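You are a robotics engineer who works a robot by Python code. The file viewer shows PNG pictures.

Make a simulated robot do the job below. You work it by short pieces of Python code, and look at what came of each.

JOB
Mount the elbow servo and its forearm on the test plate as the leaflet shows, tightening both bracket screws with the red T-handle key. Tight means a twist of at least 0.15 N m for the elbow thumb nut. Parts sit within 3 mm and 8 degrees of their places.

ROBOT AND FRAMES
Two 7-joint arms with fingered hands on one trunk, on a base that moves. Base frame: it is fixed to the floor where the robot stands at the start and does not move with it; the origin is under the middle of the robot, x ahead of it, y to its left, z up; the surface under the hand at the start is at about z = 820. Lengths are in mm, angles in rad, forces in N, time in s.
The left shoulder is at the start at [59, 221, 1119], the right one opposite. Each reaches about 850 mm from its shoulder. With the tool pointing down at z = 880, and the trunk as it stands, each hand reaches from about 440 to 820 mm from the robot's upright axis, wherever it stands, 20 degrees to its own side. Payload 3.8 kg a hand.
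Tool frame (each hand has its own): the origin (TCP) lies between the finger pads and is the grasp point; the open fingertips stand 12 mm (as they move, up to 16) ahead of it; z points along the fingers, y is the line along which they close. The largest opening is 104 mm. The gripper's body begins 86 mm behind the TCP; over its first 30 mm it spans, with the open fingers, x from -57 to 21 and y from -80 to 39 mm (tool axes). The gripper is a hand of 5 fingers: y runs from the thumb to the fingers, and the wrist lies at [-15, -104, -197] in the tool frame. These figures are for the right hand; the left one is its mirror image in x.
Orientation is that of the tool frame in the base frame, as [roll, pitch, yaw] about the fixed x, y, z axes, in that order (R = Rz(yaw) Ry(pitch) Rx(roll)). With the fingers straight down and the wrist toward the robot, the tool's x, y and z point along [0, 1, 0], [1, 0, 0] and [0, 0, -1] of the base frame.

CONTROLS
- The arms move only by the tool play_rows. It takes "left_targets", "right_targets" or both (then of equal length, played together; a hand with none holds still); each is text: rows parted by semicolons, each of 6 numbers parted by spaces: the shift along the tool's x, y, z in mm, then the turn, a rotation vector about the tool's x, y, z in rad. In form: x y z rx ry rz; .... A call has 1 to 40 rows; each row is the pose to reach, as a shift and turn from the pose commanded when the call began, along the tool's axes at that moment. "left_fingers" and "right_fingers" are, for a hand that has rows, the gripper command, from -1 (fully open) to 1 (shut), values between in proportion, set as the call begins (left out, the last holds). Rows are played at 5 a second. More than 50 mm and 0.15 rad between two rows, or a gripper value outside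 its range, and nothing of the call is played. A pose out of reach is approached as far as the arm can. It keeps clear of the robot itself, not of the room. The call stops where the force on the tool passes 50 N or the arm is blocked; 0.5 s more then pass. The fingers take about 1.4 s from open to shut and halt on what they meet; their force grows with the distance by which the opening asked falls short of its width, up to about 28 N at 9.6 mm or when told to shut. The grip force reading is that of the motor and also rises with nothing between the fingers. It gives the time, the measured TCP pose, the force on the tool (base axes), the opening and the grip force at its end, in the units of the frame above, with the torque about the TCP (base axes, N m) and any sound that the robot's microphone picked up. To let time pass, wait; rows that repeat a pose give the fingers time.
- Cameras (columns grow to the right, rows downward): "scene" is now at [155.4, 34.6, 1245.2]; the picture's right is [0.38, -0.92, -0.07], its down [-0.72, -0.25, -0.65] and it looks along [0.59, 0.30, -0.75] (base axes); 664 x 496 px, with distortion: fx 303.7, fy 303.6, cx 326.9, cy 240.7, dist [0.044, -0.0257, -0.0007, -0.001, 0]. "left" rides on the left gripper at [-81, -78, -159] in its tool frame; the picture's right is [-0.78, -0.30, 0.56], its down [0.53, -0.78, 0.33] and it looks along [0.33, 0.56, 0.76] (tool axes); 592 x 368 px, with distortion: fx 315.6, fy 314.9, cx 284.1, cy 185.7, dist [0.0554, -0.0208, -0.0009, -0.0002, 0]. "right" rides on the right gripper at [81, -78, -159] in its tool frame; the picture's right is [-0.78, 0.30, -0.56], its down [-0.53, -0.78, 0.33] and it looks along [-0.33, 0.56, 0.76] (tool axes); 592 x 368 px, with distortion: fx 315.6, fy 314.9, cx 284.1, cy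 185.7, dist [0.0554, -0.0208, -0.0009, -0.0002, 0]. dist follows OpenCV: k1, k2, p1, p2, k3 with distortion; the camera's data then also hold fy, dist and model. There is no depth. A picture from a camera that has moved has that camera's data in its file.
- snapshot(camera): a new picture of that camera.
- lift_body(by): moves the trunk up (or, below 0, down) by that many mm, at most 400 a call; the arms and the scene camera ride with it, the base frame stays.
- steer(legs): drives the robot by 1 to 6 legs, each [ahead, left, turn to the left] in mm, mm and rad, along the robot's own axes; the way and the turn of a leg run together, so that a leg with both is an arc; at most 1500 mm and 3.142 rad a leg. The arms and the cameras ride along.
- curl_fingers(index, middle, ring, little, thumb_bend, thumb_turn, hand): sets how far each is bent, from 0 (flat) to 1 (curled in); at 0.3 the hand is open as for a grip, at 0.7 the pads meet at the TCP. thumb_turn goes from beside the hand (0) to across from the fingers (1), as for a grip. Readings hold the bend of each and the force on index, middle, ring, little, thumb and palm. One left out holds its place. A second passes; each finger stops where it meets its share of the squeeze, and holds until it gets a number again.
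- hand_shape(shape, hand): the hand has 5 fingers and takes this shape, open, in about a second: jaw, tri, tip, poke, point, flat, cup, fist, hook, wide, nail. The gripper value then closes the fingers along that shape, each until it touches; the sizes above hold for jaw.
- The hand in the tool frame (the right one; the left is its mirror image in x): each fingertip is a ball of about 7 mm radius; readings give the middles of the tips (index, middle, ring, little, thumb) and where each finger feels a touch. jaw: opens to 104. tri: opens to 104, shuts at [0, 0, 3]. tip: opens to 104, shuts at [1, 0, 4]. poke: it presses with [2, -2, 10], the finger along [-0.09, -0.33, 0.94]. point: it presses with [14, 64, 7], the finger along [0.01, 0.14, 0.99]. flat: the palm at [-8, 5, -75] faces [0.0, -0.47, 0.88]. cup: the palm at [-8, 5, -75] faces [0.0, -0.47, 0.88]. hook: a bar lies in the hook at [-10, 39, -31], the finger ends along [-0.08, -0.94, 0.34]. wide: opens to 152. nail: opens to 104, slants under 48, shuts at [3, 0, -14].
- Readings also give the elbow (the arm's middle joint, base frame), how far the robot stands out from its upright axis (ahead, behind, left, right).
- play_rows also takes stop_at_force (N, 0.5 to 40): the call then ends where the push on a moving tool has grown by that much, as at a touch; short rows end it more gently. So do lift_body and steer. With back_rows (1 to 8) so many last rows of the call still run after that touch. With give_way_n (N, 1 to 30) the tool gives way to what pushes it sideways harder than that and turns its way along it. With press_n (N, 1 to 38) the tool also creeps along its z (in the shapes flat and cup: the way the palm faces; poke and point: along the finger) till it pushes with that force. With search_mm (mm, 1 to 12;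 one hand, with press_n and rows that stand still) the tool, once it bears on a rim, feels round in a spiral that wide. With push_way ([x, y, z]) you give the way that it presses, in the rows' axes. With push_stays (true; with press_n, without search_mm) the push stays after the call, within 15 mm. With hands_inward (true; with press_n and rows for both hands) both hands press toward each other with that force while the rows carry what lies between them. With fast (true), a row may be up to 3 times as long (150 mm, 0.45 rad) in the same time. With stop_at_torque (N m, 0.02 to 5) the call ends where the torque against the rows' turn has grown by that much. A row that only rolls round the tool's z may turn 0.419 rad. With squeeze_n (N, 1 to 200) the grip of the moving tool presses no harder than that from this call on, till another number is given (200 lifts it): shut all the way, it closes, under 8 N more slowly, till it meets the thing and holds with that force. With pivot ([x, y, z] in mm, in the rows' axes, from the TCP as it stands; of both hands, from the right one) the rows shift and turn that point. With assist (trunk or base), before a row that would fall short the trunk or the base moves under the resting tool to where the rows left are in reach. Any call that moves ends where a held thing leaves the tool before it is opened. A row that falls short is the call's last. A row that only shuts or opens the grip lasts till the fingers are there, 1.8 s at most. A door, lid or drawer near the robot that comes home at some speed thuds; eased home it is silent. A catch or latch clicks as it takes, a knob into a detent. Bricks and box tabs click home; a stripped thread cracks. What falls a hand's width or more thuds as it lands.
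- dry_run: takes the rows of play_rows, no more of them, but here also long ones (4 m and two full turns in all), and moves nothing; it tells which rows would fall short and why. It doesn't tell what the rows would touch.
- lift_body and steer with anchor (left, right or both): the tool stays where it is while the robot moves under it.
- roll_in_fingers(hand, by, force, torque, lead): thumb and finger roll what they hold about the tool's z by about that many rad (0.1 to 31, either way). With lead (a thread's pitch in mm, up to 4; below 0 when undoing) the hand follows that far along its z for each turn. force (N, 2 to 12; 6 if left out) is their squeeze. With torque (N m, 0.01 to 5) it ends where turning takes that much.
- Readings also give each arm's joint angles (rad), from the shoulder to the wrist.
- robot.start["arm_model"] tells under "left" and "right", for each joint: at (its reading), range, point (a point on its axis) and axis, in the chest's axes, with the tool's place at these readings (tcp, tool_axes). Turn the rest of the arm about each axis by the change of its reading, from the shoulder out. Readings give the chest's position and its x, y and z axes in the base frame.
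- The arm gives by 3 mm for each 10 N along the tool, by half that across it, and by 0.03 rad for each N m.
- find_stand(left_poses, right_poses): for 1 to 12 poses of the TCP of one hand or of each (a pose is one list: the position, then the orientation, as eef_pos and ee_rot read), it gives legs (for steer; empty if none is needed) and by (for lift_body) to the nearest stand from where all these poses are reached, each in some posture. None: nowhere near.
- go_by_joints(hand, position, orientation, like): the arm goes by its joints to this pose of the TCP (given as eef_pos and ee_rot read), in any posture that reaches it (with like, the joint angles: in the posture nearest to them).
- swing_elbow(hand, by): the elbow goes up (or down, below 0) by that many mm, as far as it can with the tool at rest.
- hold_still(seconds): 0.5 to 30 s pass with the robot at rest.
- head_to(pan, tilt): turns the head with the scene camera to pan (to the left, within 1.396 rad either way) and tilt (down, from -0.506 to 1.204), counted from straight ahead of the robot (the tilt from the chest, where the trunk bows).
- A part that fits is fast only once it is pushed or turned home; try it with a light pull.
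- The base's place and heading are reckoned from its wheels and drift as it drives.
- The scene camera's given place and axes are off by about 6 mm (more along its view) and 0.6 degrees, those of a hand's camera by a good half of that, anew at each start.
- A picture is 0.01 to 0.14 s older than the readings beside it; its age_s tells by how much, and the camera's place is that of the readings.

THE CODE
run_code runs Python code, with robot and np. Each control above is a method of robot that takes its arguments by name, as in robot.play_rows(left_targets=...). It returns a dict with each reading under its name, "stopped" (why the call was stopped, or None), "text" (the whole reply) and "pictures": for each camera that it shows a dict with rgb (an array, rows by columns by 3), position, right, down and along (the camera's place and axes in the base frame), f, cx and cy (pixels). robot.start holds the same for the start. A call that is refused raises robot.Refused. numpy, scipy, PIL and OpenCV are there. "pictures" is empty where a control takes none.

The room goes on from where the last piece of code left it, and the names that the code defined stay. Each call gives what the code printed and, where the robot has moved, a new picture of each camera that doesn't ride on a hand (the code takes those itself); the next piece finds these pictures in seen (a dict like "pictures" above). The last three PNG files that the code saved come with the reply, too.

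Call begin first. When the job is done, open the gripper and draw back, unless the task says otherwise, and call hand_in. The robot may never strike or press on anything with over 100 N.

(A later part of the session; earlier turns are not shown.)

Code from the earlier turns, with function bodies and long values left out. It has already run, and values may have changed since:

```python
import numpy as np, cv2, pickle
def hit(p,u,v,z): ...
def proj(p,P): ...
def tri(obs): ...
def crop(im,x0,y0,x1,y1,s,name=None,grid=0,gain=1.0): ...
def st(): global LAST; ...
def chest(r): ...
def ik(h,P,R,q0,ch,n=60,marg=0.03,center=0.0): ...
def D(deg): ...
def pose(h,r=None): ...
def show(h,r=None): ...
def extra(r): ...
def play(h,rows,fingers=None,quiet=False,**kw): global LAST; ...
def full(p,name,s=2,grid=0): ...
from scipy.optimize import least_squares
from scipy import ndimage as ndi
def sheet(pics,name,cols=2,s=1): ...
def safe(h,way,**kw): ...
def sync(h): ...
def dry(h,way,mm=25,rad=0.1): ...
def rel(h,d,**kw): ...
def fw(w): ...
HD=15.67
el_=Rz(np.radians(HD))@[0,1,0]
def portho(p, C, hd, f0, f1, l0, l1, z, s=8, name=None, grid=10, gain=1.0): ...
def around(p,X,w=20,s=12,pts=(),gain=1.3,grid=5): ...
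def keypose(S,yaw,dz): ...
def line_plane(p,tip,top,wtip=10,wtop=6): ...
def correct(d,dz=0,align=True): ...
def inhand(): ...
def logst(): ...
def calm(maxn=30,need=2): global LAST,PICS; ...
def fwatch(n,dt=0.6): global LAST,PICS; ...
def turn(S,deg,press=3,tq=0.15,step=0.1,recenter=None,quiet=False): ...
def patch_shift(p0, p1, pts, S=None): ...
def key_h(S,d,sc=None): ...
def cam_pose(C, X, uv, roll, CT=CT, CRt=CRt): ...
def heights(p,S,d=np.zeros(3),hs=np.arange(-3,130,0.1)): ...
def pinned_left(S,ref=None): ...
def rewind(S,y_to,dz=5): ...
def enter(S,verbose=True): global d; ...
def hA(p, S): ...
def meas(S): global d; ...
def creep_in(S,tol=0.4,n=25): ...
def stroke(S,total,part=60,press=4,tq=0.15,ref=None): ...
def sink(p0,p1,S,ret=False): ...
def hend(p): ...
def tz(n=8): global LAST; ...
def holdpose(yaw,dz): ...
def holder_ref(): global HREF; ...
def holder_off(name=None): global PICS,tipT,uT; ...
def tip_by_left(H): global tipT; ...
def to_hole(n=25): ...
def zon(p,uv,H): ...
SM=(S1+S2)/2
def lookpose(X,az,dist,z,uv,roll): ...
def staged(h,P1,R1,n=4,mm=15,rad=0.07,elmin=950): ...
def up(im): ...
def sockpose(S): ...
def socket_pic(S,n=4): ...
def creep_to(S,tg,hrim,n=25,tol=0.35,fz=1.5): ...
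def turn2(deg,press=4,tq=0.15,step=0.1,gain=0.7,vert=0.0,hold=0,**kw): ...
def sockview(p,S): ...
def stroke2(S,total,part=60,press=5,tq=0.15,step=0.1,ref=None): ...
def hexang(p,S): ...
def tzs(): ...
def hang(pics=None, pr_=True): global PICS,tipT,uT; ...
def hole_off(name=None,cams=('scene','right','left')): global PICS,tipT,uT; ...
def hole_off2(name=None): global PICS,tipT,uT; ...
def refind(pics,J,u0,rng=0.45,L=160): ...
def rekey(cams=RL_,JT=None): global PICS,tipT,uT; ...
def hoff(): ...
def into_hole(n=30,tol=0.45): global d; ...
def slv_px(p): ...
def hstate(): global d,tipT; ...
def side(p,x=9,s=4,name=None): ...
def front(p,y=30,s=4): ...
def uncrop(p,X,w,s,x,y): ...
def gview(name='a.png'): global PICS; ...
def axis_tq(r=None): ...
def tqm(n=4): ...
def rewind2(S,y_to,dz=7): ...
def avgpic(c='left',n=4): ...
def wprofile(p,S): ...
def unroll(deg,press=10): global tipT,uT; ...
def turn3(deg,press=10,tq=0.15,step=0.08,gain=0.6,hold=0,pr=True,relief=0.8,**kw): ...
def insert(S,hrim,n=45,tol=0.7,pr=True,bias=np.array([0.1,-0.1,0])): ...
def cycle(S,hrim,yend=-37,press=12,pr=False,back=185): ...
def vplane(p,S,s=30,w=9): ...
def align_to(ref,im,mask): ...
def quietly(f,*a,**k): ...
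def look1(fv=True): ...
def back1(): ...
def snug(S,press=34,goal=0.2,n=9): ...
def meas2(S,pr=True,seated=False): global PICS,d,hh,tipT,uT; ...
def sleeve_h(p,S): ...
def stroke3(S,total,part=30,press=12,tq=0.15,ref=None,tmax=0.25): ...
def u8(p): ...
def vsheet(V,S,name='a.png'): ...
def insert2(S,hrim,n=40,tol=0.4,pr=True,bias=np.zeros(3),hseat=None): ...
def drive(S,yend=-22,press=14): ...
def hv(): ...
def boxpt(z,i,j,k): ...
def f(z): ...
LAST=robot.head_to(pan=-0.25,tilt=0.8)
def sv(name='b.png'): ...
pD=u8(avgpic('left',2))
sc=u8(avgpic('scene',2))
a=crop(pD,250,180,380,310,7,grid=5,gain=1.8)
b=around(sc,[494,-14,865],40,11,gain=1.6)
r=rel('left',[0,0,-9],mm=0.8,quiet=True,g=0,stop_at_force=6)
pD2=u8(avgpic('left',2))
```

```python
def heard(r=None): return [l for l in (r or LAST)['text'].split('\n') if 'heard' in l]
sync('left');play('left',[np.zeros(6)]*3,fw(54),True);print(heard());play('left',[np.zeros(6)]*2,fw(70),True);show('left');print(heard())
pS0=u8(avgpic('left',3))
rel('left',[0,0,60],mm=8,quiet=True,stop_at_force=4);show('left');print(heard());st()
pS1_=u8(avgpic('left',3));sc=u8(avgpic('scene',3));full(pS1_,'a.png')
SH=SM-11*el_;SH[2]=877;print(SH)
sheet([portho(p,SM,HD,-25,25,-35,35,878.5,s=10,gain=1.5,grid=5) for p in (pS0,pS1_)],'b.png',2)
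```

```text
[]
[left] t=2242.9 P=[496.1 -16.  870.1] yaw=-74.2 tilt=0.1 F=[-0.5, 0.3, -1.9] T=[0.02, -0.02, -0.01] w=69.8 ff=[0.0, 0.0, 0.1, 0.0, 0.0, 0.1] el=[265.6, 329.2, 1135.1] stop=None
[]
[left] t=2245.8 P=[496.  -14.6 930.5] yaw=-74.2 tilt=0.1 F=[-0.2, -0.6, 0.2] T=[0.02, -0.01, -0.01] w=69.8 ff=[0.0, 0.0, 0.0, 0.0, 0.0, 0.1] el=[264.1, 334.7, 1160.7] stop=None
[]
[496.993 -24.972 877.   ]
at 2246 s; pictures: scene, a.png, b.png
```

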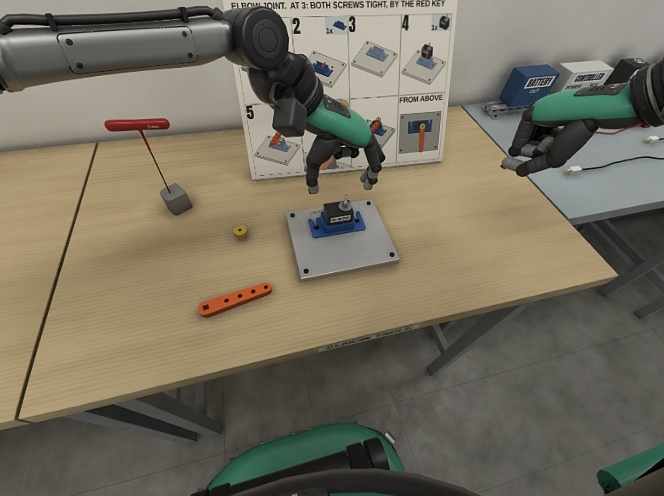

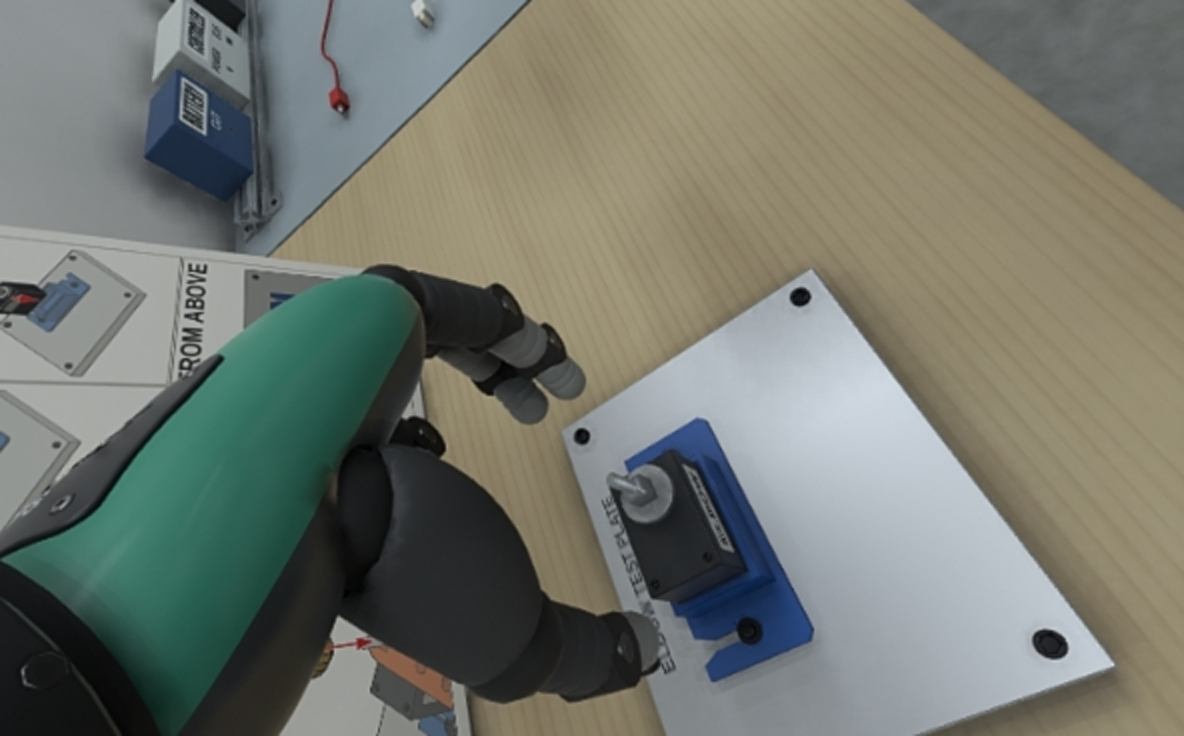

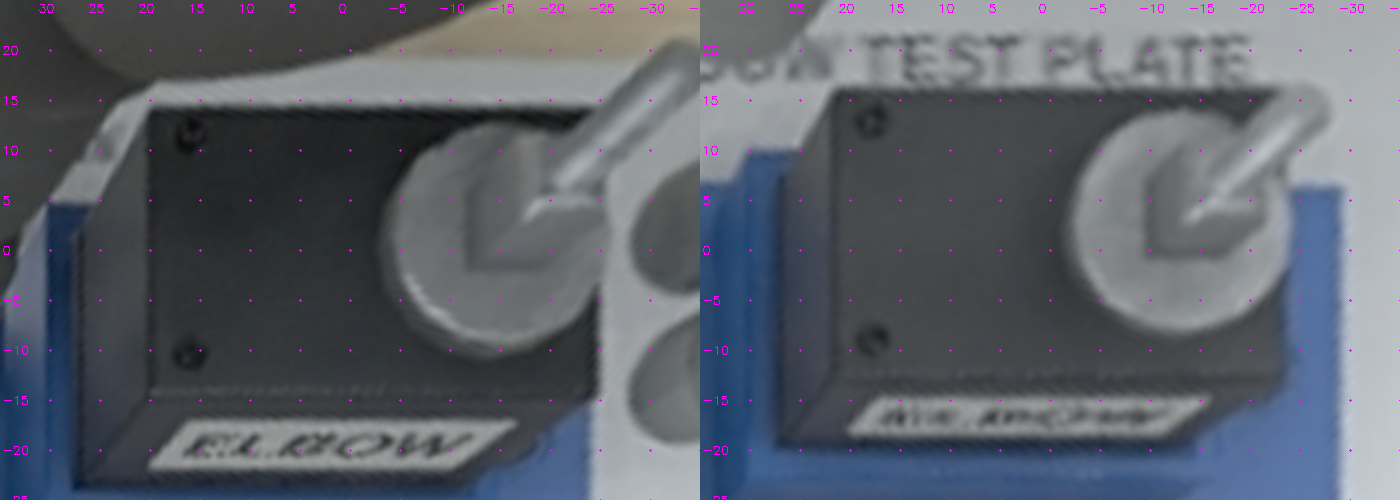

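```python
CH=chest(LAST);q=np.array(LAST['left_joint angles'])
for P,y in [((420,80,930),-25),((333,169,900),24.6),((333,169,831),24.6)]:
    q,e,el=ik('left',np.array(P,float),D(y),q,CH,center=0.05);print(P,y,q.round(2),round(e,1),el.round())
print(dry('left',[((420,80,930),D(-25)),((333,169,900),D(24.6)),((333,169,831),None)],mm=40,rad=0.14)['text'][:700])
print(CH)
```

```text
(420, 80, 930) -25 [ 2.04  0.57 -1.95  2.13  1.12 -0.87  1.08] 0.0 [ 196.  422. 1222.]
(333, 169, 900) 24.6 [ 1.92  0.7  -1.94  2.47  0.88 -1.55  2.01] 0.0 [ 176.  451. 1188.]
(333, 169, 831) 24.6 [ 1.69  0.68 -2.    2.39  0.62 -1.55  2.02] 0.0 [ 182.  448. 1130.]
every row is in reach
left fingertips at the last pose, as now bent (base frame): [[374.0, 179.0, 828.0], [368.0, 195.0, 828.0], [317.0, 189.0, 888.0], [311.0, 199.0, 894.0], [295.0, 151.0, 829.0]]
(array([  12. ,    2.8, 1153.7]), array([[ 0.954, -0.268,  0.134],
       [ 0.266,  0.963,  0.037],
       [-0.14 ,  0.   ,  0.99 ]]))
at 2246 s; pictures: scene
```

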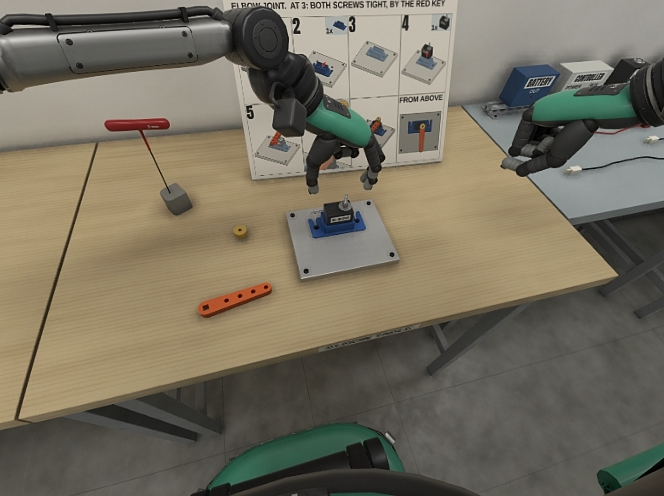

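```python
print(staged('left',np.array([400,100,930.]),D(-25),n=2,mm=20,rad=0.1,elmin=950));st();pA=u8(avgpic('left',2))
print(staged('left',np.array([333,169,875.]),D(24.6),n=2,mm=15,rad=0.1,elmin=950));play('left',[np.zeros(6)]*2,fw(45),True)
LAST=robot.head_to(pan=0.1,tilt=0.9);st();pB=u8(avgpic('left',2));sc=u8(avgpic('scene',2));show('left')
full(pB,'a.png')
sheet([portho(p,np.array([329,178,0.]),-65.4,-20,105,-25,25,827,s=7,gain=1.3,grid=10) for p in (pA,pB,sc)],'b.png',3)
```

```text
[448.4, 41.2, 930.0] el [217.3, 394.7, 1218.2] [2.033, 0.447, -1.941, 1.888, 1.557, -0.646, 0.351] None
   [400.2, 100.8, 931.6] el [173.8, 438.4, 1231.4] [2.117, 0.648, -2.012, 2.22, 1.124, -0.829, 1.087] None
True
   [366.4, 134.2, 903.2] el [171.4, 445.6, 1220.7] [2.044, 0.677, -2.044, 2.381, 0.867, -1.154, 1.639] None
   [333.3, 171.3, 876.0] el [183.3, 440.8, 1197.6] [1.963, 0.642, -2.075, 2.445, 0.833, -1.48, 2.079] None
True
[left] t=2262.5 P=[333.6 171.2 876.2] yaw=24.4 tilt=0.5 F=[-0.8, -0.2, 0.1] T=[-0.01, 0.0, -0.01] w=44.3 ff=[0.1, 0.0, 0.0, 0.0, 0.1, 0.0] el=[185.2, 439.6, 1197.1] stop=None
at 2262 s; pictures: scene, a.png, b.png
```

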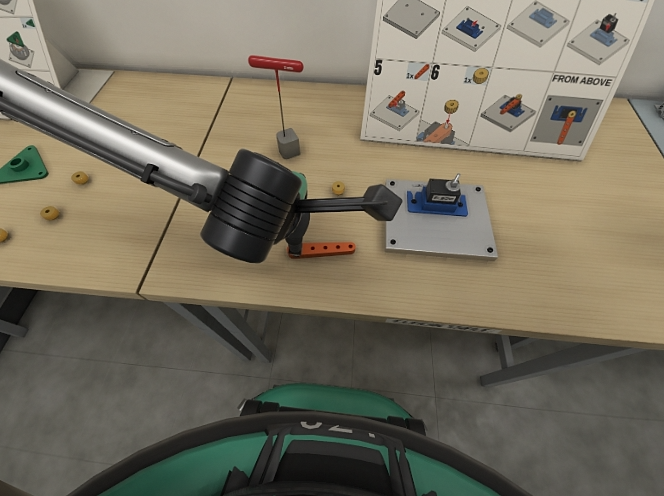

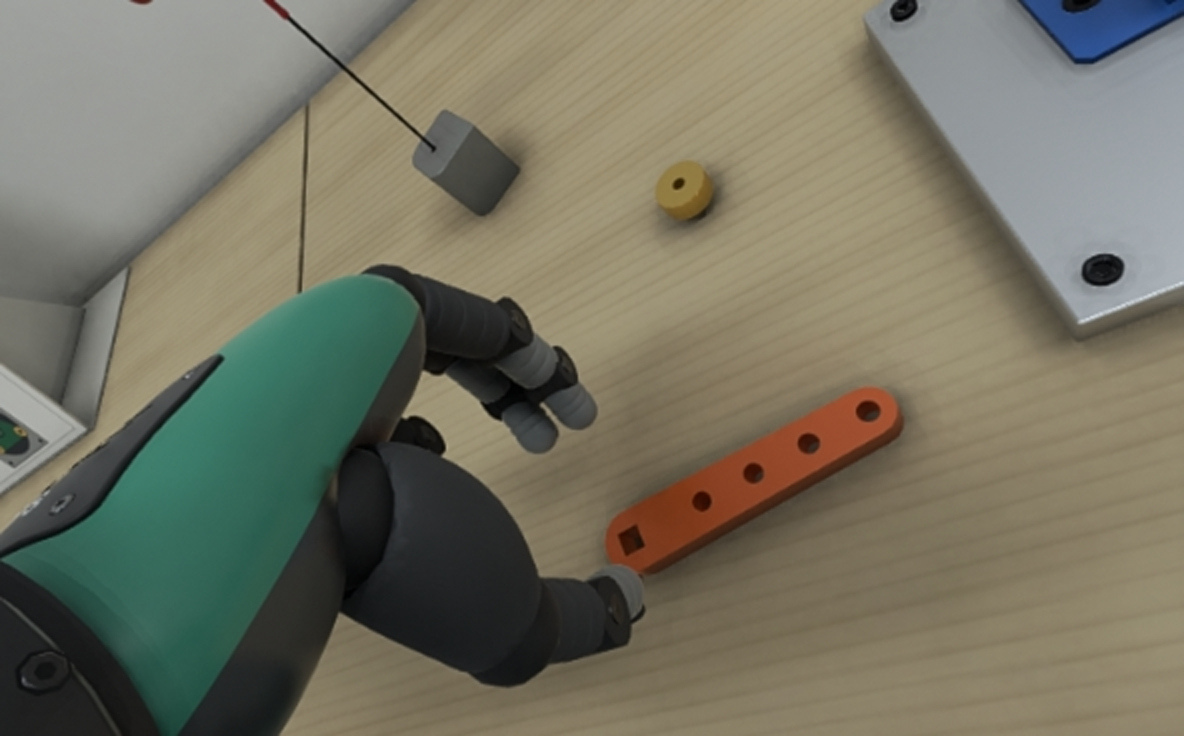

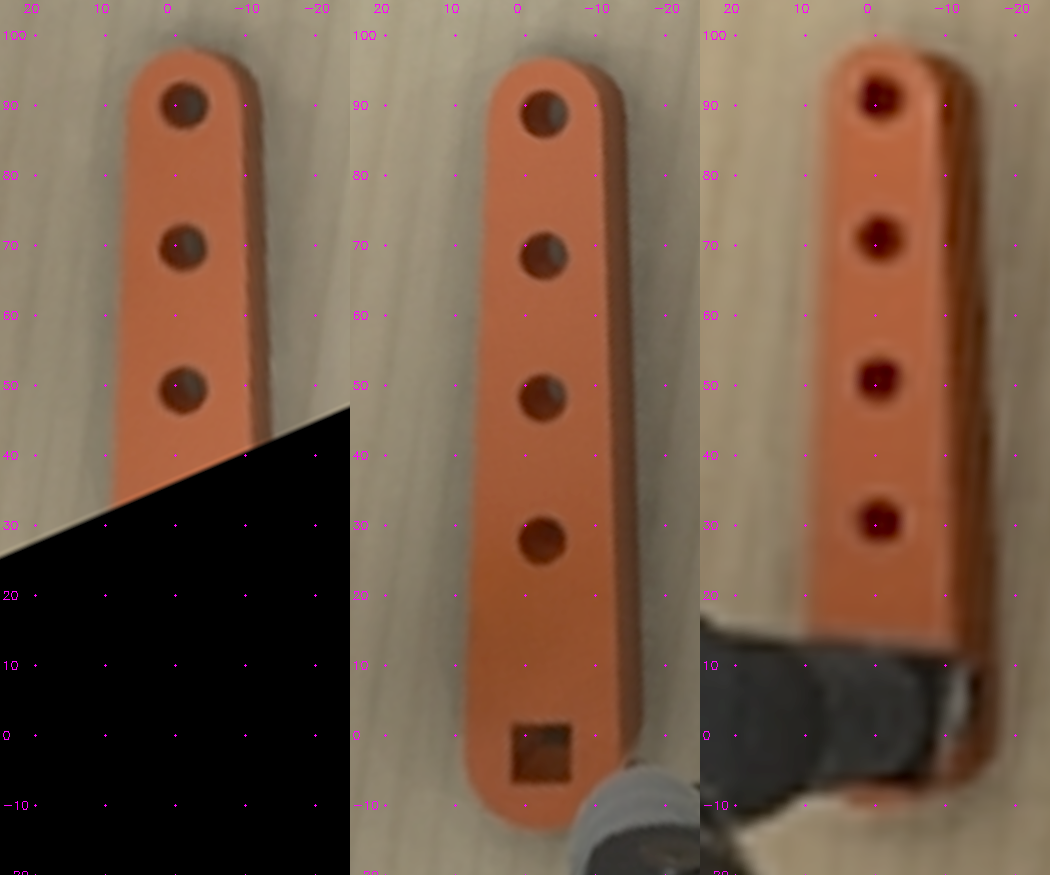

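```python
fa=np.array([np.cos(np.radians(-65.4)),np.sin(np.radians(-65.4)),0]);la=np.array([-fa[1],fa[0],0]);O=np.array([329,178,827.])
W=lambda f,l:O+f*fa+l*la
for a,b,c in [((90,-1.2),(88.7,-2.6),(91.2,-0.6)),((69.6,-1.2),(68.5,-2.6),(71,-0.6)),((49.3,-1.1),(48.1,-2.5),(50.8,-0.5))]:
    print(tri([(p,*proj(p,W(*x))[0]) for p,x in zip((pA,pB,sc),(a,b,c))]))
for z in (827,828,829,830):
    h0=hit(pB,*proj(pB,W(-2.6,-2.3))[0],z);h1=hit(pB,*proj(pB,W(88.7,-2.6))[0],z);print(z,h0,np.linalg.norm(h1-h0),np.degrees(np.arctan2(*(h1-h0)[1::-1])))
print('side bottom',(hit(pB,*proj(pB,W(50,-15.4))[0],820)-O)@la,[((hit(pB,*proj(pB,W(50,-12.1))[0],z)-O)@la).round(2) for z in (827,828,829,830)])
```

```text
(array([362.787,  94.708, 833.059]), [0.98, 1.31, 0.73])
(array([354.351, 112.612, 833.607]), [1.01, 1.13, 0.6])
(array([346.1  , 130.579, 833.911]), [1.06, 1.07, 0.5])
827 [325.81  179.399 827.   ] 91.30286824138085 -65.58583470412674
828 [325.669 178.838 828.   ] 90.86121806574178 -65.58583470412674
829 [325.528 178.278 829.   ] 90.41956789010273 -65.58583470412674
830 [325.387 177.718 830.   ] 89.97791771446371 -65.58583470412671
side bottom -13.33015684338859 [np.float64(-12.12), np.float64(-12.43), np.float64(-12.75), np.float64(-13.06)]
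at 2262 s; pictures: none, as the robot has not moved
```

```python
G=np.array([329.8,168.0,845]);RG=D(24.4)
safe('left',[(G,RG)],mm=6,quiet=True,stop_at_force=3,fingers=fw(36));show('left')
P,R=pose('left');rel('left',np.r_[(G-P)[:2]*0.5,-17],mm=1.5,quiet=True,stop_at_force=2.5);show('left');st();show('left');print(LAST['left_fingertips'],LAST['left_mean force'])
pB=u8(avgpic('left',2));crop(pB,230,170,400,300,7,'a.png',grid=5,gain=1.3)
portho(pB,np.array([325.4,177.7,0.]),-65.6,-20,50,-35,35,830,s=10,gain=1.3,grid=5,name='b.png');P,R=pose('left');print([((P+R@np.array(t)-[325.4,177.7,0])@np.array([fa,la,[0,0,1]]).T).round(1) for t in LAST['left_fingertips']])
```

```text
[left] t=2264.1 P=[329.7 168.6 844.5] yaw=24.5 tilt=0.2 F=[-0.2, 0.3, 1.0] T=[0.03, 0.04, 0.01] w=36.5 ff=[0.0, 0.0, 0.1, 0.1, 0.1, 0.0] el=[190.4, 434.2, 1182.9] stop=None
[left] t=2266.9 P=[330.  166.3 832.5] yaw=24.5 tilt=0.1 F=[0.1, 0.4, 0.1] T=[-0.02, 0.06, -0.02] w=37.1 ff=[0.0, 0.2, 0.0, 0.1, 1.0, 0.0] el=[198.3, 432.2, 1178.0] stop=stopped in row 12 (left hand): the force on the tool changed by as much as was asked; the commanded pose now lies on the row's line, as far along as the tool got
[left] t=2267.5 P=[330.9 168.1 831.2] yaw=24.5 tilt=0.1 F=[0.9, 0.0, 0.3] T=[0.01, 0.05, 0.0] w=37.2 ff=[0.0, 0.2, 0.0, 0.0, 0.7, 0.1] el=[195.5, 429.0, 1175.9] stop=None
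[[-7.8, 24.7, 2.3], [8.5, 24.4, 3.7], [24.0, -7.1, -55.4], [35.6, -8.2, -61.6], [0.2, -26.0, 2.7]] [-0.25, -0.33, 1.28]
[array([ 18.9,  25.7, 828.8]), array([  2.6,  25.4, 827.5]), array([-12.9,  -6. , 886.7]), array([-24.5,  -7. , 892.9]), array([ 10.8, -25. , 828.5])]
at 2267 s; pictures: scene, a.png, b.png
```

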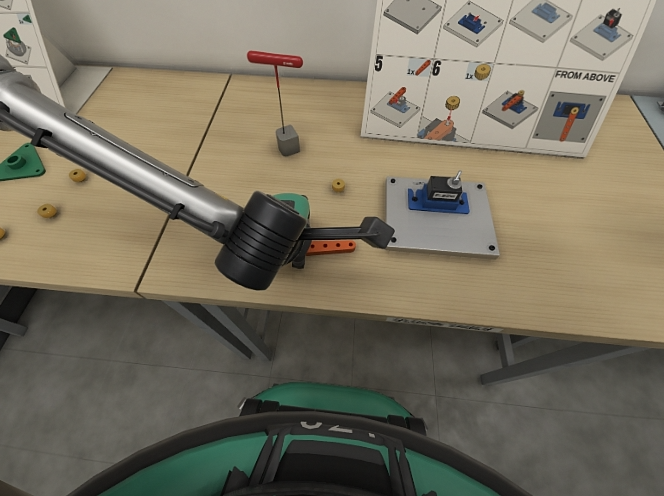

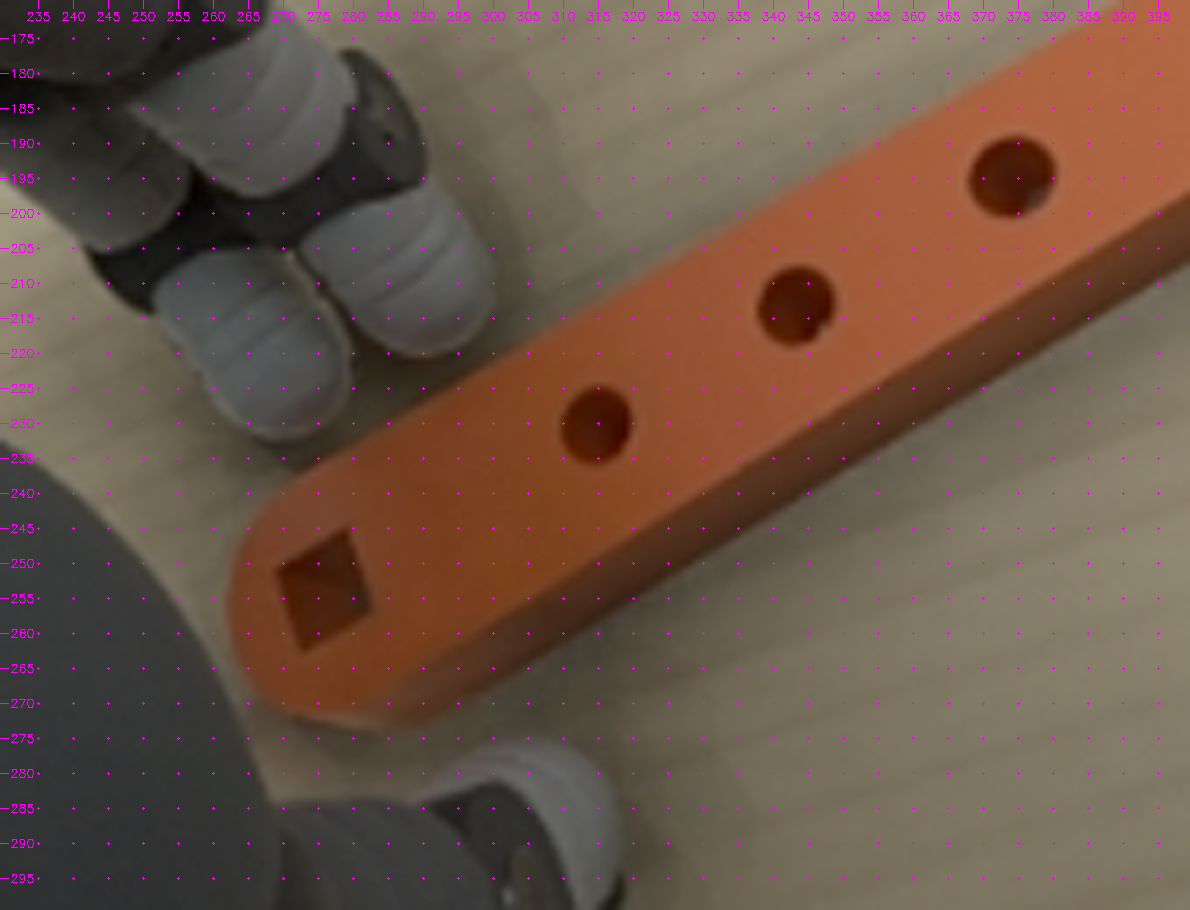

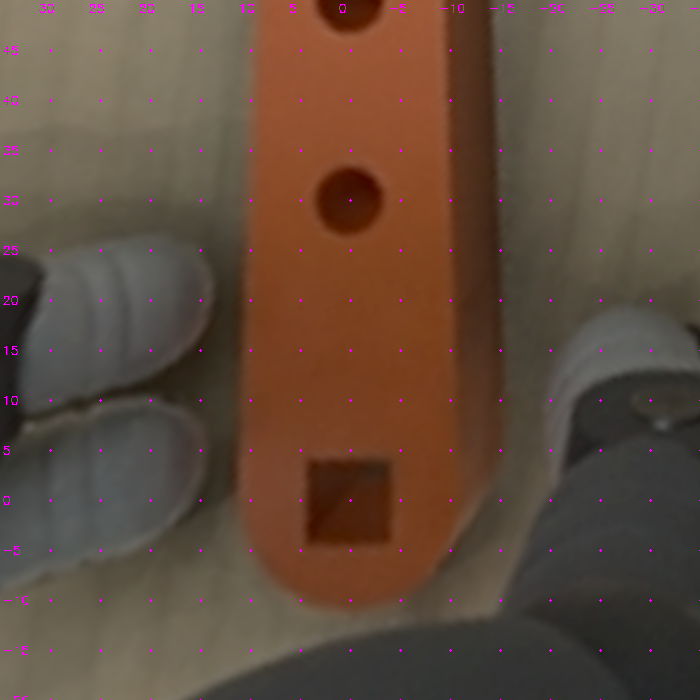

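```python
sync('left');rel('left',[0,0,1.0],mm=1,quiet=True,fingers=fw(27),hold=2);show('left')
play('left',[np.zeros(6)]*4,fw(14),True);st();show('left');print(LAST['left_touch'],LAST['left_fingertips'],LAST['left_mean force'])
pB=u8(avgpic('left',2));P0,Ra=pose('left')
if min(LAST['left_finger forces'][0],LAST['left_finger forces'][1])>1.5:
    rel('left',[0,0,10],mm=2,quiet=True);st();show('left');print(LAST['left_touch'],LAST['left_mean force'])
pC=u8(avgpic('left',2));sheet([crop(p,240,150,440,300,4.5,grid=10,gain=1.3) for p in (pB,pC)],'a.png',2)
```

```text
[left] t=2268.6 P=[328.7 168.1 833.5] yaw=24.5 tilt=0.1 F=[0.7, 0.1, -0.2] T=[0.01, -0.04, 0.01] w=25.5 ff=[0.0, 0.3, 0.0, 0.0, 0.2, 0.0] el=[199.3, 432.6, 1174.6] stop=None
[left] t=2270.6 P=[328.6 168.1 833.4] yaw=24.5 tilt=0.1 F=[-0.2, -0.4, 0.4] T=[-0.02, 0.03, 0.0] w=20.6 ff=[7.1, 7.6, 0.0, 0.1, 14.7, 0.0] el=[199.3, 432.6, 1174.6] stop=None
[[-8.1, 11.8, 3.4], [9.7, 11.5, 2.8], None, None, [-0.3, -9.1, 1.7]] [[-7.8, 16.6, 3.1], [9.3, 17.3, 3.6], [24.5, -4.0, -65.1], [37.1, -6.3, -69.4], [0.2, -13.5, 2.3]] [-0.13, -0.04, 0.04]
[left] t=2272.4 P=[330.3 167.2 842.8] yaw=24.5 tilt=0.1 F=[-0.1, -0.3, 0.1] T=[0.02, -0.02, 0.05] w=20.4 ff=[7.7, 8.5, 0.0, 0.1, 16.2, 0.0] el=[192.7, 434.0, 1183.7] stop=None
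[[-8.7, 12.1, 3.5], [8.8, 11.6, 3.1], None, None, [0.3, -9.3, 2.7]] [-0.07, -0.11, -0.04]
at 2272 s; pictures: scene, a.png
```

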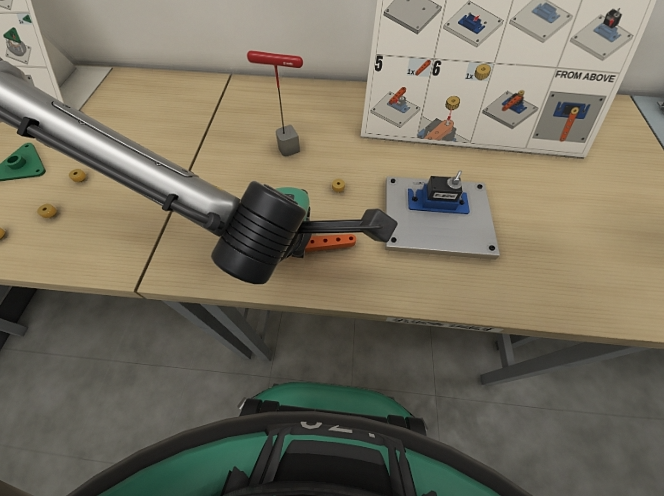

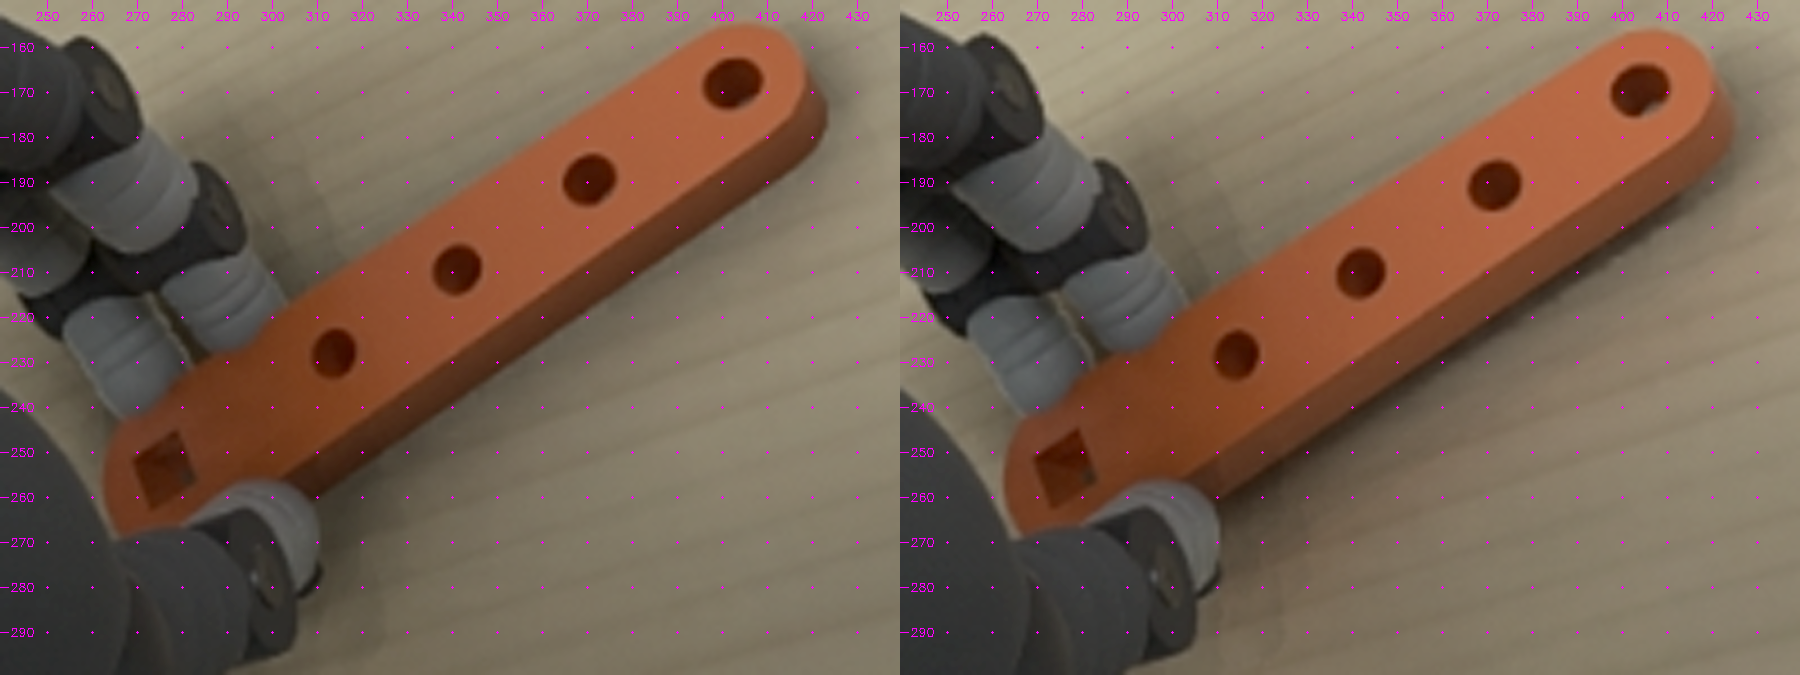

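```python
def hole_c(p,uv,rad=9):
    g=p['rgb'].astype(float);red=g[...,0];x0,y0=int(round(uv[0]))-rad,int(round(uv[1]))-rad
    w=cv2.resize(np.ascontiguousarray(g[y0:y0+2*rad+1,x0:x0+2*rad+1]),None,fx=6,fy=6,interpolation=cv2.INTER_CUBIC)
    bg=np.median(np.concatenate([w[0],w[-1],w[:,0],w[:,-1]]),0);dist=(bg[0]-w[...,0])/bg[0];lo=np.percentile(dist,92)
    m=dist>lo*0.5;lab,n=ndi.label(m);k=lab==lab[m.shape[0]//2,m.shape[1]//2]
    cs,_=cv2.findContours(k.astype(np.uint8),cv2.RETR_EXTERNAL,cv2.CHAIN_APPROX_NONE);hull=cv2.convexHull(max(cs,key=len));M=cv2.moments(hull)
    return np.array([x0+(M['m10']/M['m00']+0.5)/6-0.5,y0+(M['m01']/M['m00']+0.5)/6-0.5])
FUV=[(276,253.5),(314.3,228.3),(342,210.3),(371.6,190.6),(404,169.5)];FS=np.array([0,30,50,70,90.])
def fore(p,pr=True):
    global FUV
    FUV=[hole_c(p,u) for u in FUV];P,R=p['tP'],p['tR']
    dirf=lambda z:np.array([-np.cos(z[3])*np.cos(z[4]),np.sin(z[3])*np.cos(z[4]),np.sin(z[4])])
    s=least_squares(lambda z:(proj(p,P+(z[:3]+FS[:,None]*dirf(z))@R.T)-FUV).ravel(),[10,0,2,0,0])
    if pr: print('hole in tool',s.x[:3].round(2),'skew',np.degrees(s.x[3]).round(2),'droop',np.degrees(s.x[4]).round(2),'res',np.abs(s.fun).max().round(2),np.array(FUV)[[0,-1]].round(1).tolist())
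    return s.x[:3],dirf(s.x)
FUV=[(276,253.5),(313.7,228),(341,209.5),(370.5,189.5),(402.5,168)];fore(pB);fore(pC)
LAST=robot.hold_still(seconds=4);show('left');pC=u8(avgpic('left',2));fore(pC)
```

```text
hole in tool [10.67  1.83  2.72] skew 2.96 droop -0.65 res 0.08 [[276.3, 254.0], [402.3, 168.1]]
hole in tool [10.63  1.59  1.68] skew 2.16 droop -0.52 res 0.07 [[276.4, 253.8], [404.0, 169.6]]
[left] t=2276.4 P=[330.3 167.1 842.8] yaw=24.5 tilt=0.1 F=[0.0, -0.7, -0.5] T=[0.0, -0.02, 0.01] w=20.3 ff=[7.0, 9.2, 0.0, 0.0, 16.3, 0.0] el=[195.5, 432.7, 1181.3] stop=None
hole in tool [10.82  1.83  1.78] skew 1.55 droop -0.32 res 0.09 [[276.2, 253.4], [404.7, 170.8]]
at 2276 s; pictures: scene
```

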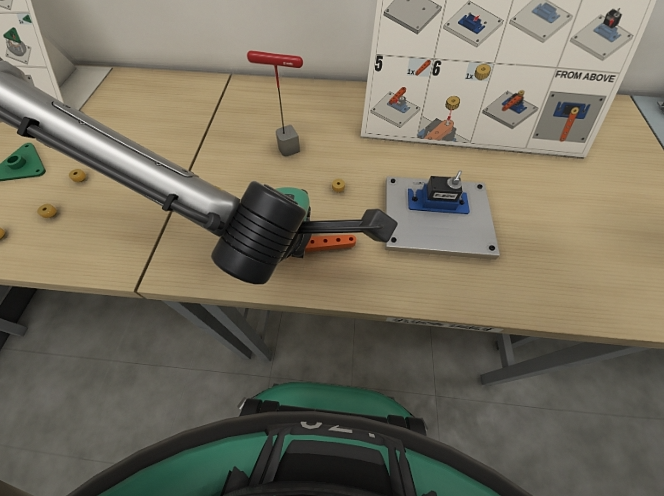

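```python
rel('left',[0,0,-13],mm=1.2,quiet=True,stop_at_force=2);st();show('left');print(LAST['left_mean force'])
sync('left');play('left',[np.zeros(6)]*3,fw(28),True);show('left')
sync('left');rel('left',[0,0,-5],mm=0.8,quiet=True,stop_at_force=2.5);st();show('left');print(LAST['left_mean force'],LAST['left_fingertips'])
play('left',[np.zeros(6)]*4,fw(15),True);st();show('left');print(LAST['left_touch'],LAST['left_fingertips'],LAST['left_mean force'])
pC=u8(avgpic('left',2));crop(pC,240,150,440,300,5,'a.png',grid=10,gain=1.3)
```

```text
[left] t=2279.7 P=[330.6 166.5 833.2] yaw=24.5 tilt=0.1 F=[-0.8, 0.6, 1.2] T=[0.03, -0.02, -0.04] w=20.0 ff=[7.5, 8.9, 0.0, 0.0, 16.6, 0.0] el=[195.5, 432.7, 1174.5] stop=None
[0.04, -0.32, 0.57]
[left] t=2281.4 P=[330.7 166.5 833. ] yaw=24.5 tilt=0.1 F=[-0.3, -0.4, 0.6] T=[-0.04, -0.01, 0.0] w=28.6 ff=[0.1, 0.0, 0.0, 0.2, 0.5, 0.0] el=[195.5, 432.7, 1174.5] stop=None
[left] t=2283.1 P=[330.9 166.4 832.9] yaw=24.5 tilt=0.1 F=[0.1, 0.3, 0.4] T=[-0.01, 0.0, 0.02] w=28.9 ff=[0.1, 0.0, 0.0, 0.0, 1.0, 0.0] el=[195.5, 432.7, 1174.5] stop=None
[0.13, 0.36, 0.94] [[-9.3, 21.3, 4.0], [9.6, 20.6, 4.4], [24.5, -7.4, -56.5], [37.2, -8.1, -61.9], [-0.1, -23.1, 2.8]]
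[left] t=2285.5 P=[330.7 166.  832.8] yaw=24.5 tilt=0.1 F=[0.7, 0.6, -0.6] T=[0.05, 0.0, -0.01] w=19.6 ff=[5.1, 4.9, 0.0, 0.0, 10.2, 0.1] el=[195.5, 432.7, 1174.5] stop=None
[[-7.5, 11.0, 2.6], [9.1, 11.1, 2.5], None, None, [1.0, -10.3, 2.6]] [[-7.5, 16.1, 4.1], [9.7, 15.2, 2.9], [25.3, -4.8, -66.2], [37.5, -5.2, -70.9], [0.2, -14.8, 1.6]] [-0.23, 0.05, 0.26]
at 2286 s; pictures: scene, a.png
```

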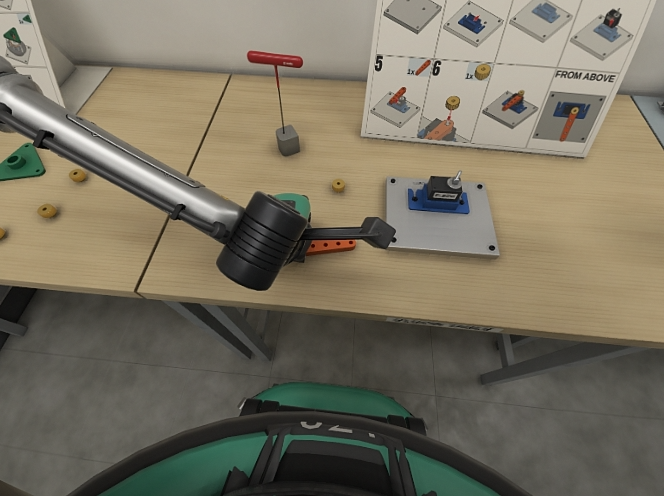

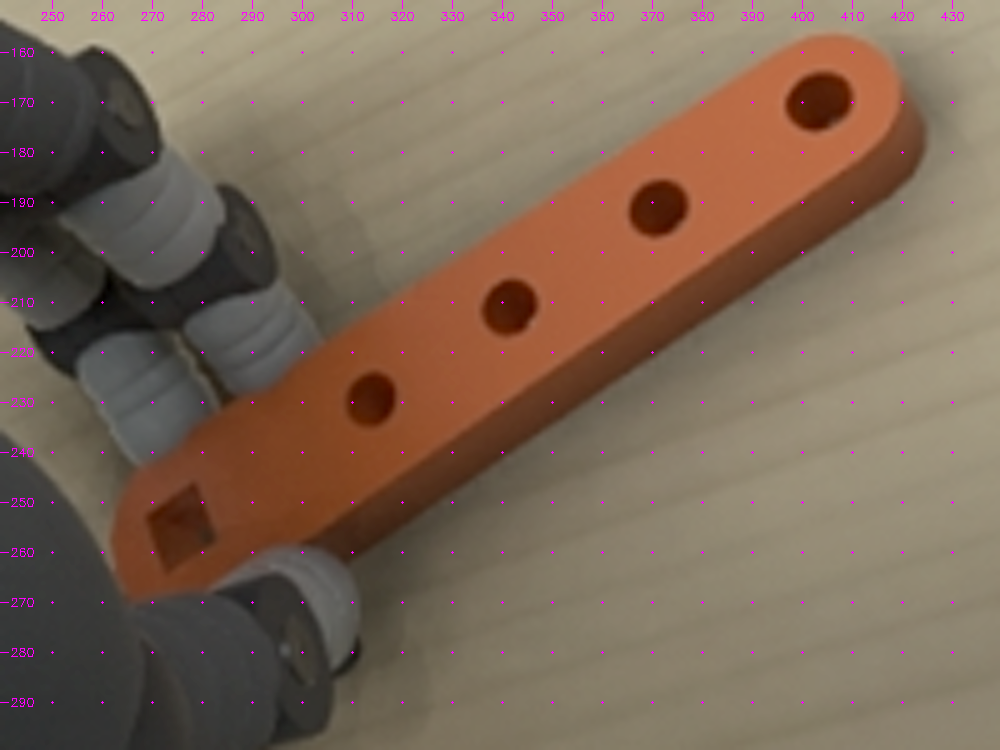

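```python
sync('left');play('left',[np.zeros(6)]*4,fw(12),True);st();show('left')
rel('left',[0,0,12],mm=2,quiet=True);st();show('left');pC=u8(avgpic('left',2));fore(pC)
safe('left',[((350,140,846),D(0))],mm=6,rad=0.05,quiet=True);st();show('left');pC=u8(avgpic('left',2));fore(pC);print(LAST['left_touch'])
```

```text
[left] t=2287.3 P=[330.6 166.1 832.9] yaw=24.5 tilt=0.1 F=[-0.3, -0.6, 0.6] T=[0.0, 0.0, 0.02] w=17.6 ff=[6.8, 7.2, 0.0, 0.0, 14.1, 0.0] el=[195.5, 432.7, 1174.5] stop=None
[left] t=2289.4 P=[329.4 167.5 843.2] yaw=24.5 tilt=0.1 F=[0.6, -0.6, -0.4] T=[0.0, 0.01, 0.0] w=17.5 ff=[6.7, 7.3, 0.1, 0.0, 13.8, 0.0] el=[194.1, 434.9, 1180.7] stop=None
hole in tool [10.94  1.54  0.27] skew 1.59 droop -0.24 res 0.17 [[276.3, 255.2], [405.6, 172.3]]
[left] t=2292.1 P=[349.9 139.8 845.9] yaw=-0.1 tilt=0.1 F=[-0.2, -0.3, -0.1] T=[0.0, 0.01, -0.02] w=17.5 ff=[7.6, 6.7, 0.1, 0.1, 14.0, 0.0] el=[184.7, 445.5, 1191.5] stop=None
hole in tool [11.42  0.94  2.45] skew 2.43 droop -0.4 res 0.05 [[276.3, 255.6], [404.7, 170.8]]
[[-9.1, 11.8, 3.0], [7.9, 11.0, 3.2], None, None, [0.8, -11.6, 2.4]]
at 2292 s; pictures: scene
```

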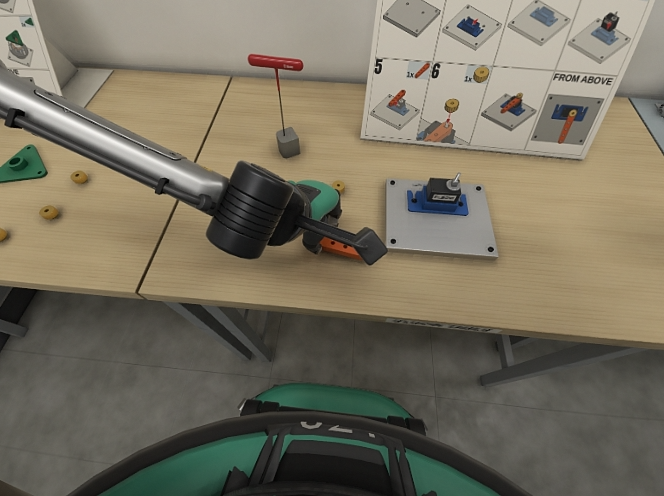

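```python
RG=D(-76.5);hT=np.array([11.2,1.2,1.8]);T=np.array([SH[0],SH[1],0])-RG@hT;T[2]=928;print(T)
safe('left',[((370,100,880),D(-20))],mm=8,rad=0.05,quiet=True);show('left')
print(staged('left',T,RG,n=2,mm=9,rad=0.05,elmin=950))
LAST=robot.head_to(pan=-0.25,tilt=0.8);st();show('left');pC=u8(avgpic('left',2));sc=u8(avgpic('scene',2));fore(pC)
sheet([crop(pC,240,170,400,310,6,grid=10,gain=1.5),around(sc,[497,-25,895],38,11,gain=1.5)],'a.png',2)
```

```text
[485.822 -26.419 928.   ]
[left] t=2294.1 P=[368.4 100.2 882. ] yaw=-19.9 tilt=0.1 F=[-0.6, 1.2, 0.3] T=[0.02, 0.02, -0.03] w=17.5 ff=[7.6, 6.5, 0.0, 0.1, 14.1, 0.1] el=[184.2, 430.5, 1221.9] stop=None
   [427.4, 37.8, 903.3] el [221.0, 380.5, 1247.0] [2.133, 0.379, -2.131, 1.955, 1.445, -0.478, 0.572] None
   [484.2, -25.6, 927.8] el [260.5, 325.7, 1174.8] [1.822, 0.176, -1.775, 1.426, 2.016, -0.819, -0.522] None
True
[left] t=2304.0 P=[484.3 -25.6 927.9] yaw=-76.4 tilt=0.1 F=[-0.4, -1.1, -0.7] T=[0.03, -0.03, 0.03] w=17.3 ff=[7.1, 6.9, 0.0, 0.0, 14.0, 0.0] el=[260.5, 325.7, 1174.8] stop=None
hole in tool [10.18  0.7  -1.15] skew 1.37 droop 1.31 res 0.13 [[275.3, 256.9], [407.3, 175.5]]
at 2304 s; pictures: scene, a.png
```

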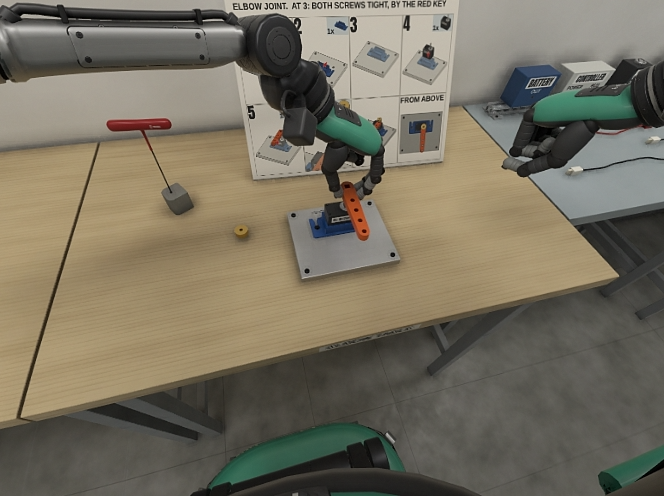

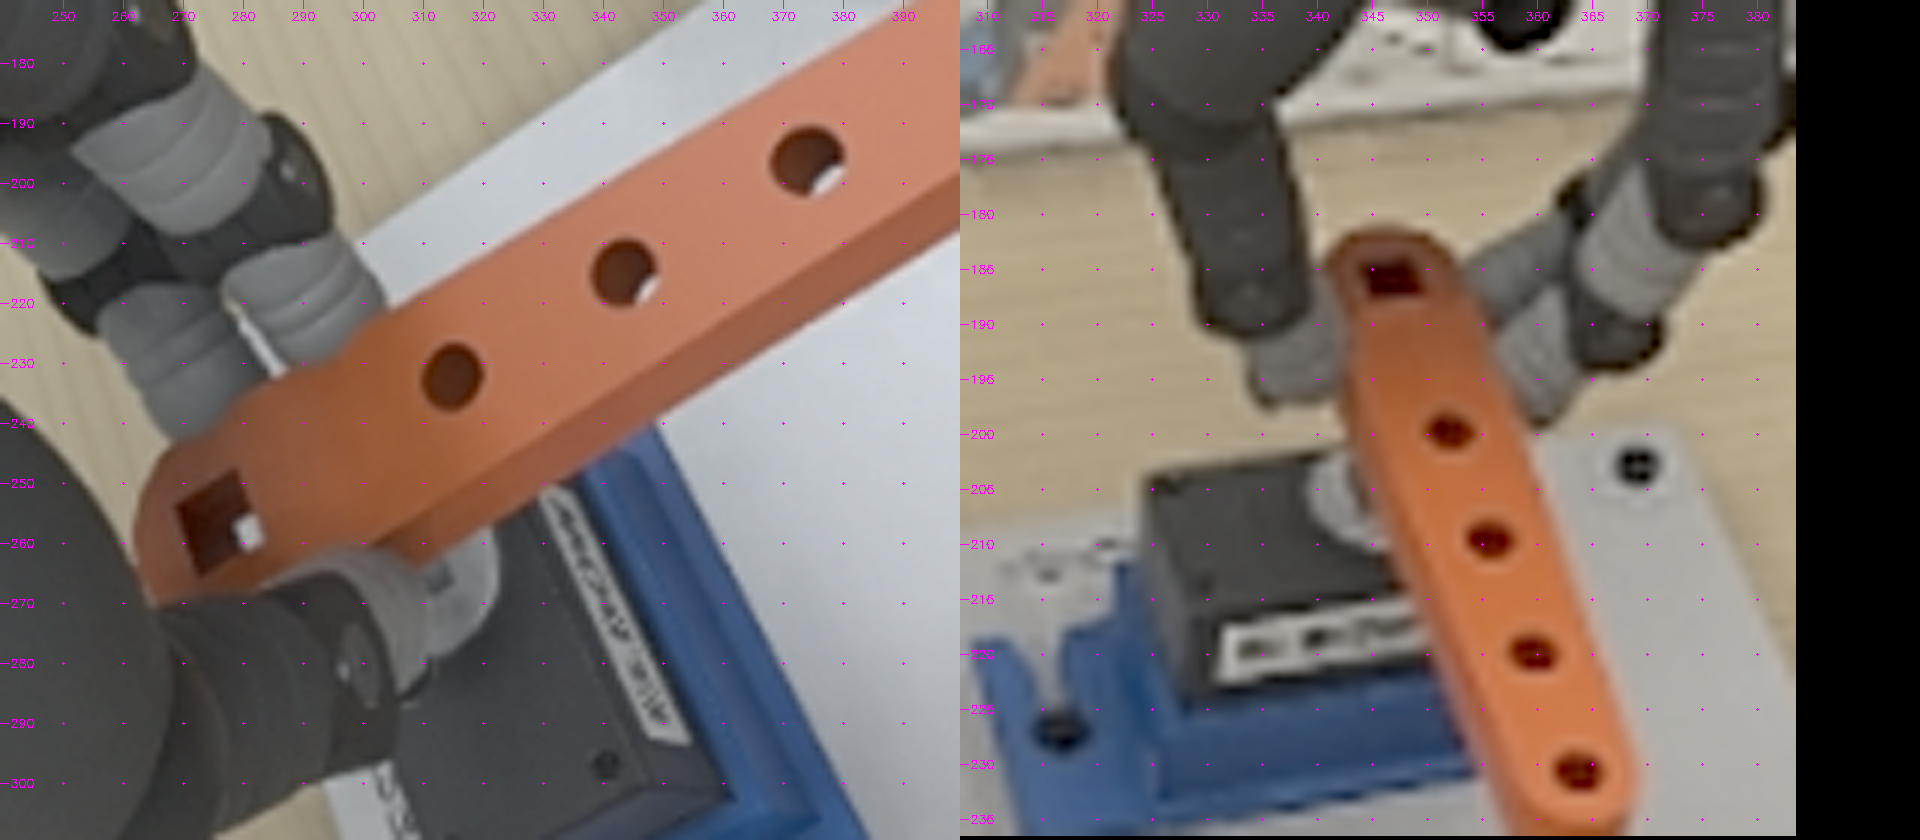

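```python
sync('right');print(staged('right',np.array([490,-190,900.]),D(30),n=2,mm=15,rad=0.07,elmin=950));st();show('right');show('left')
pR=u8(avgpic('right',3));full(pR,'b.png');sheet([around(pR,[497,-25,895],45,10,gain=1.6)],'a.png',1)
```

```text
[482.7, -225.8, 940.0] el [139.6, -488.8, 1183.0] [1.215, 1.866, -1.162, 2.283, 1.543, -0.784, 0.143] None
   [487.8, -190.3, 899.6] el [180.3, -486.5, 1166.5] [1.143, 1.721, -1.196, 2.309, 1.201, -0.789, 0.506] None
True
[right] t=2309.6 P=[ 488.1 -190.   900.6] yaw=30.0 tilt=0.2 F=[-0.5, 0.0, -0.8] T=[-0.01, 0.0, 0.03] w=96.0 ff=[0.0, 0.0, 0.0, 0.0, 0.0, 0.0] el=[180.3, -486.5, 1166.5] stop=None
[left] t=2309.6 P=[484.3 -25.9 927.6] yaw=-76.4 tilt=0.1 F=[-0.7, 0.2, -0.5] T=[0.02, 0.0, 0.03] w=16.9 ff=[8.0, 5.9, 0.0, 0.0, 13.8, 0.0] el=[263.5, 329.7, 1172.1] stop=None
at 2310 s; pictures: scene, b.png, a.png
```

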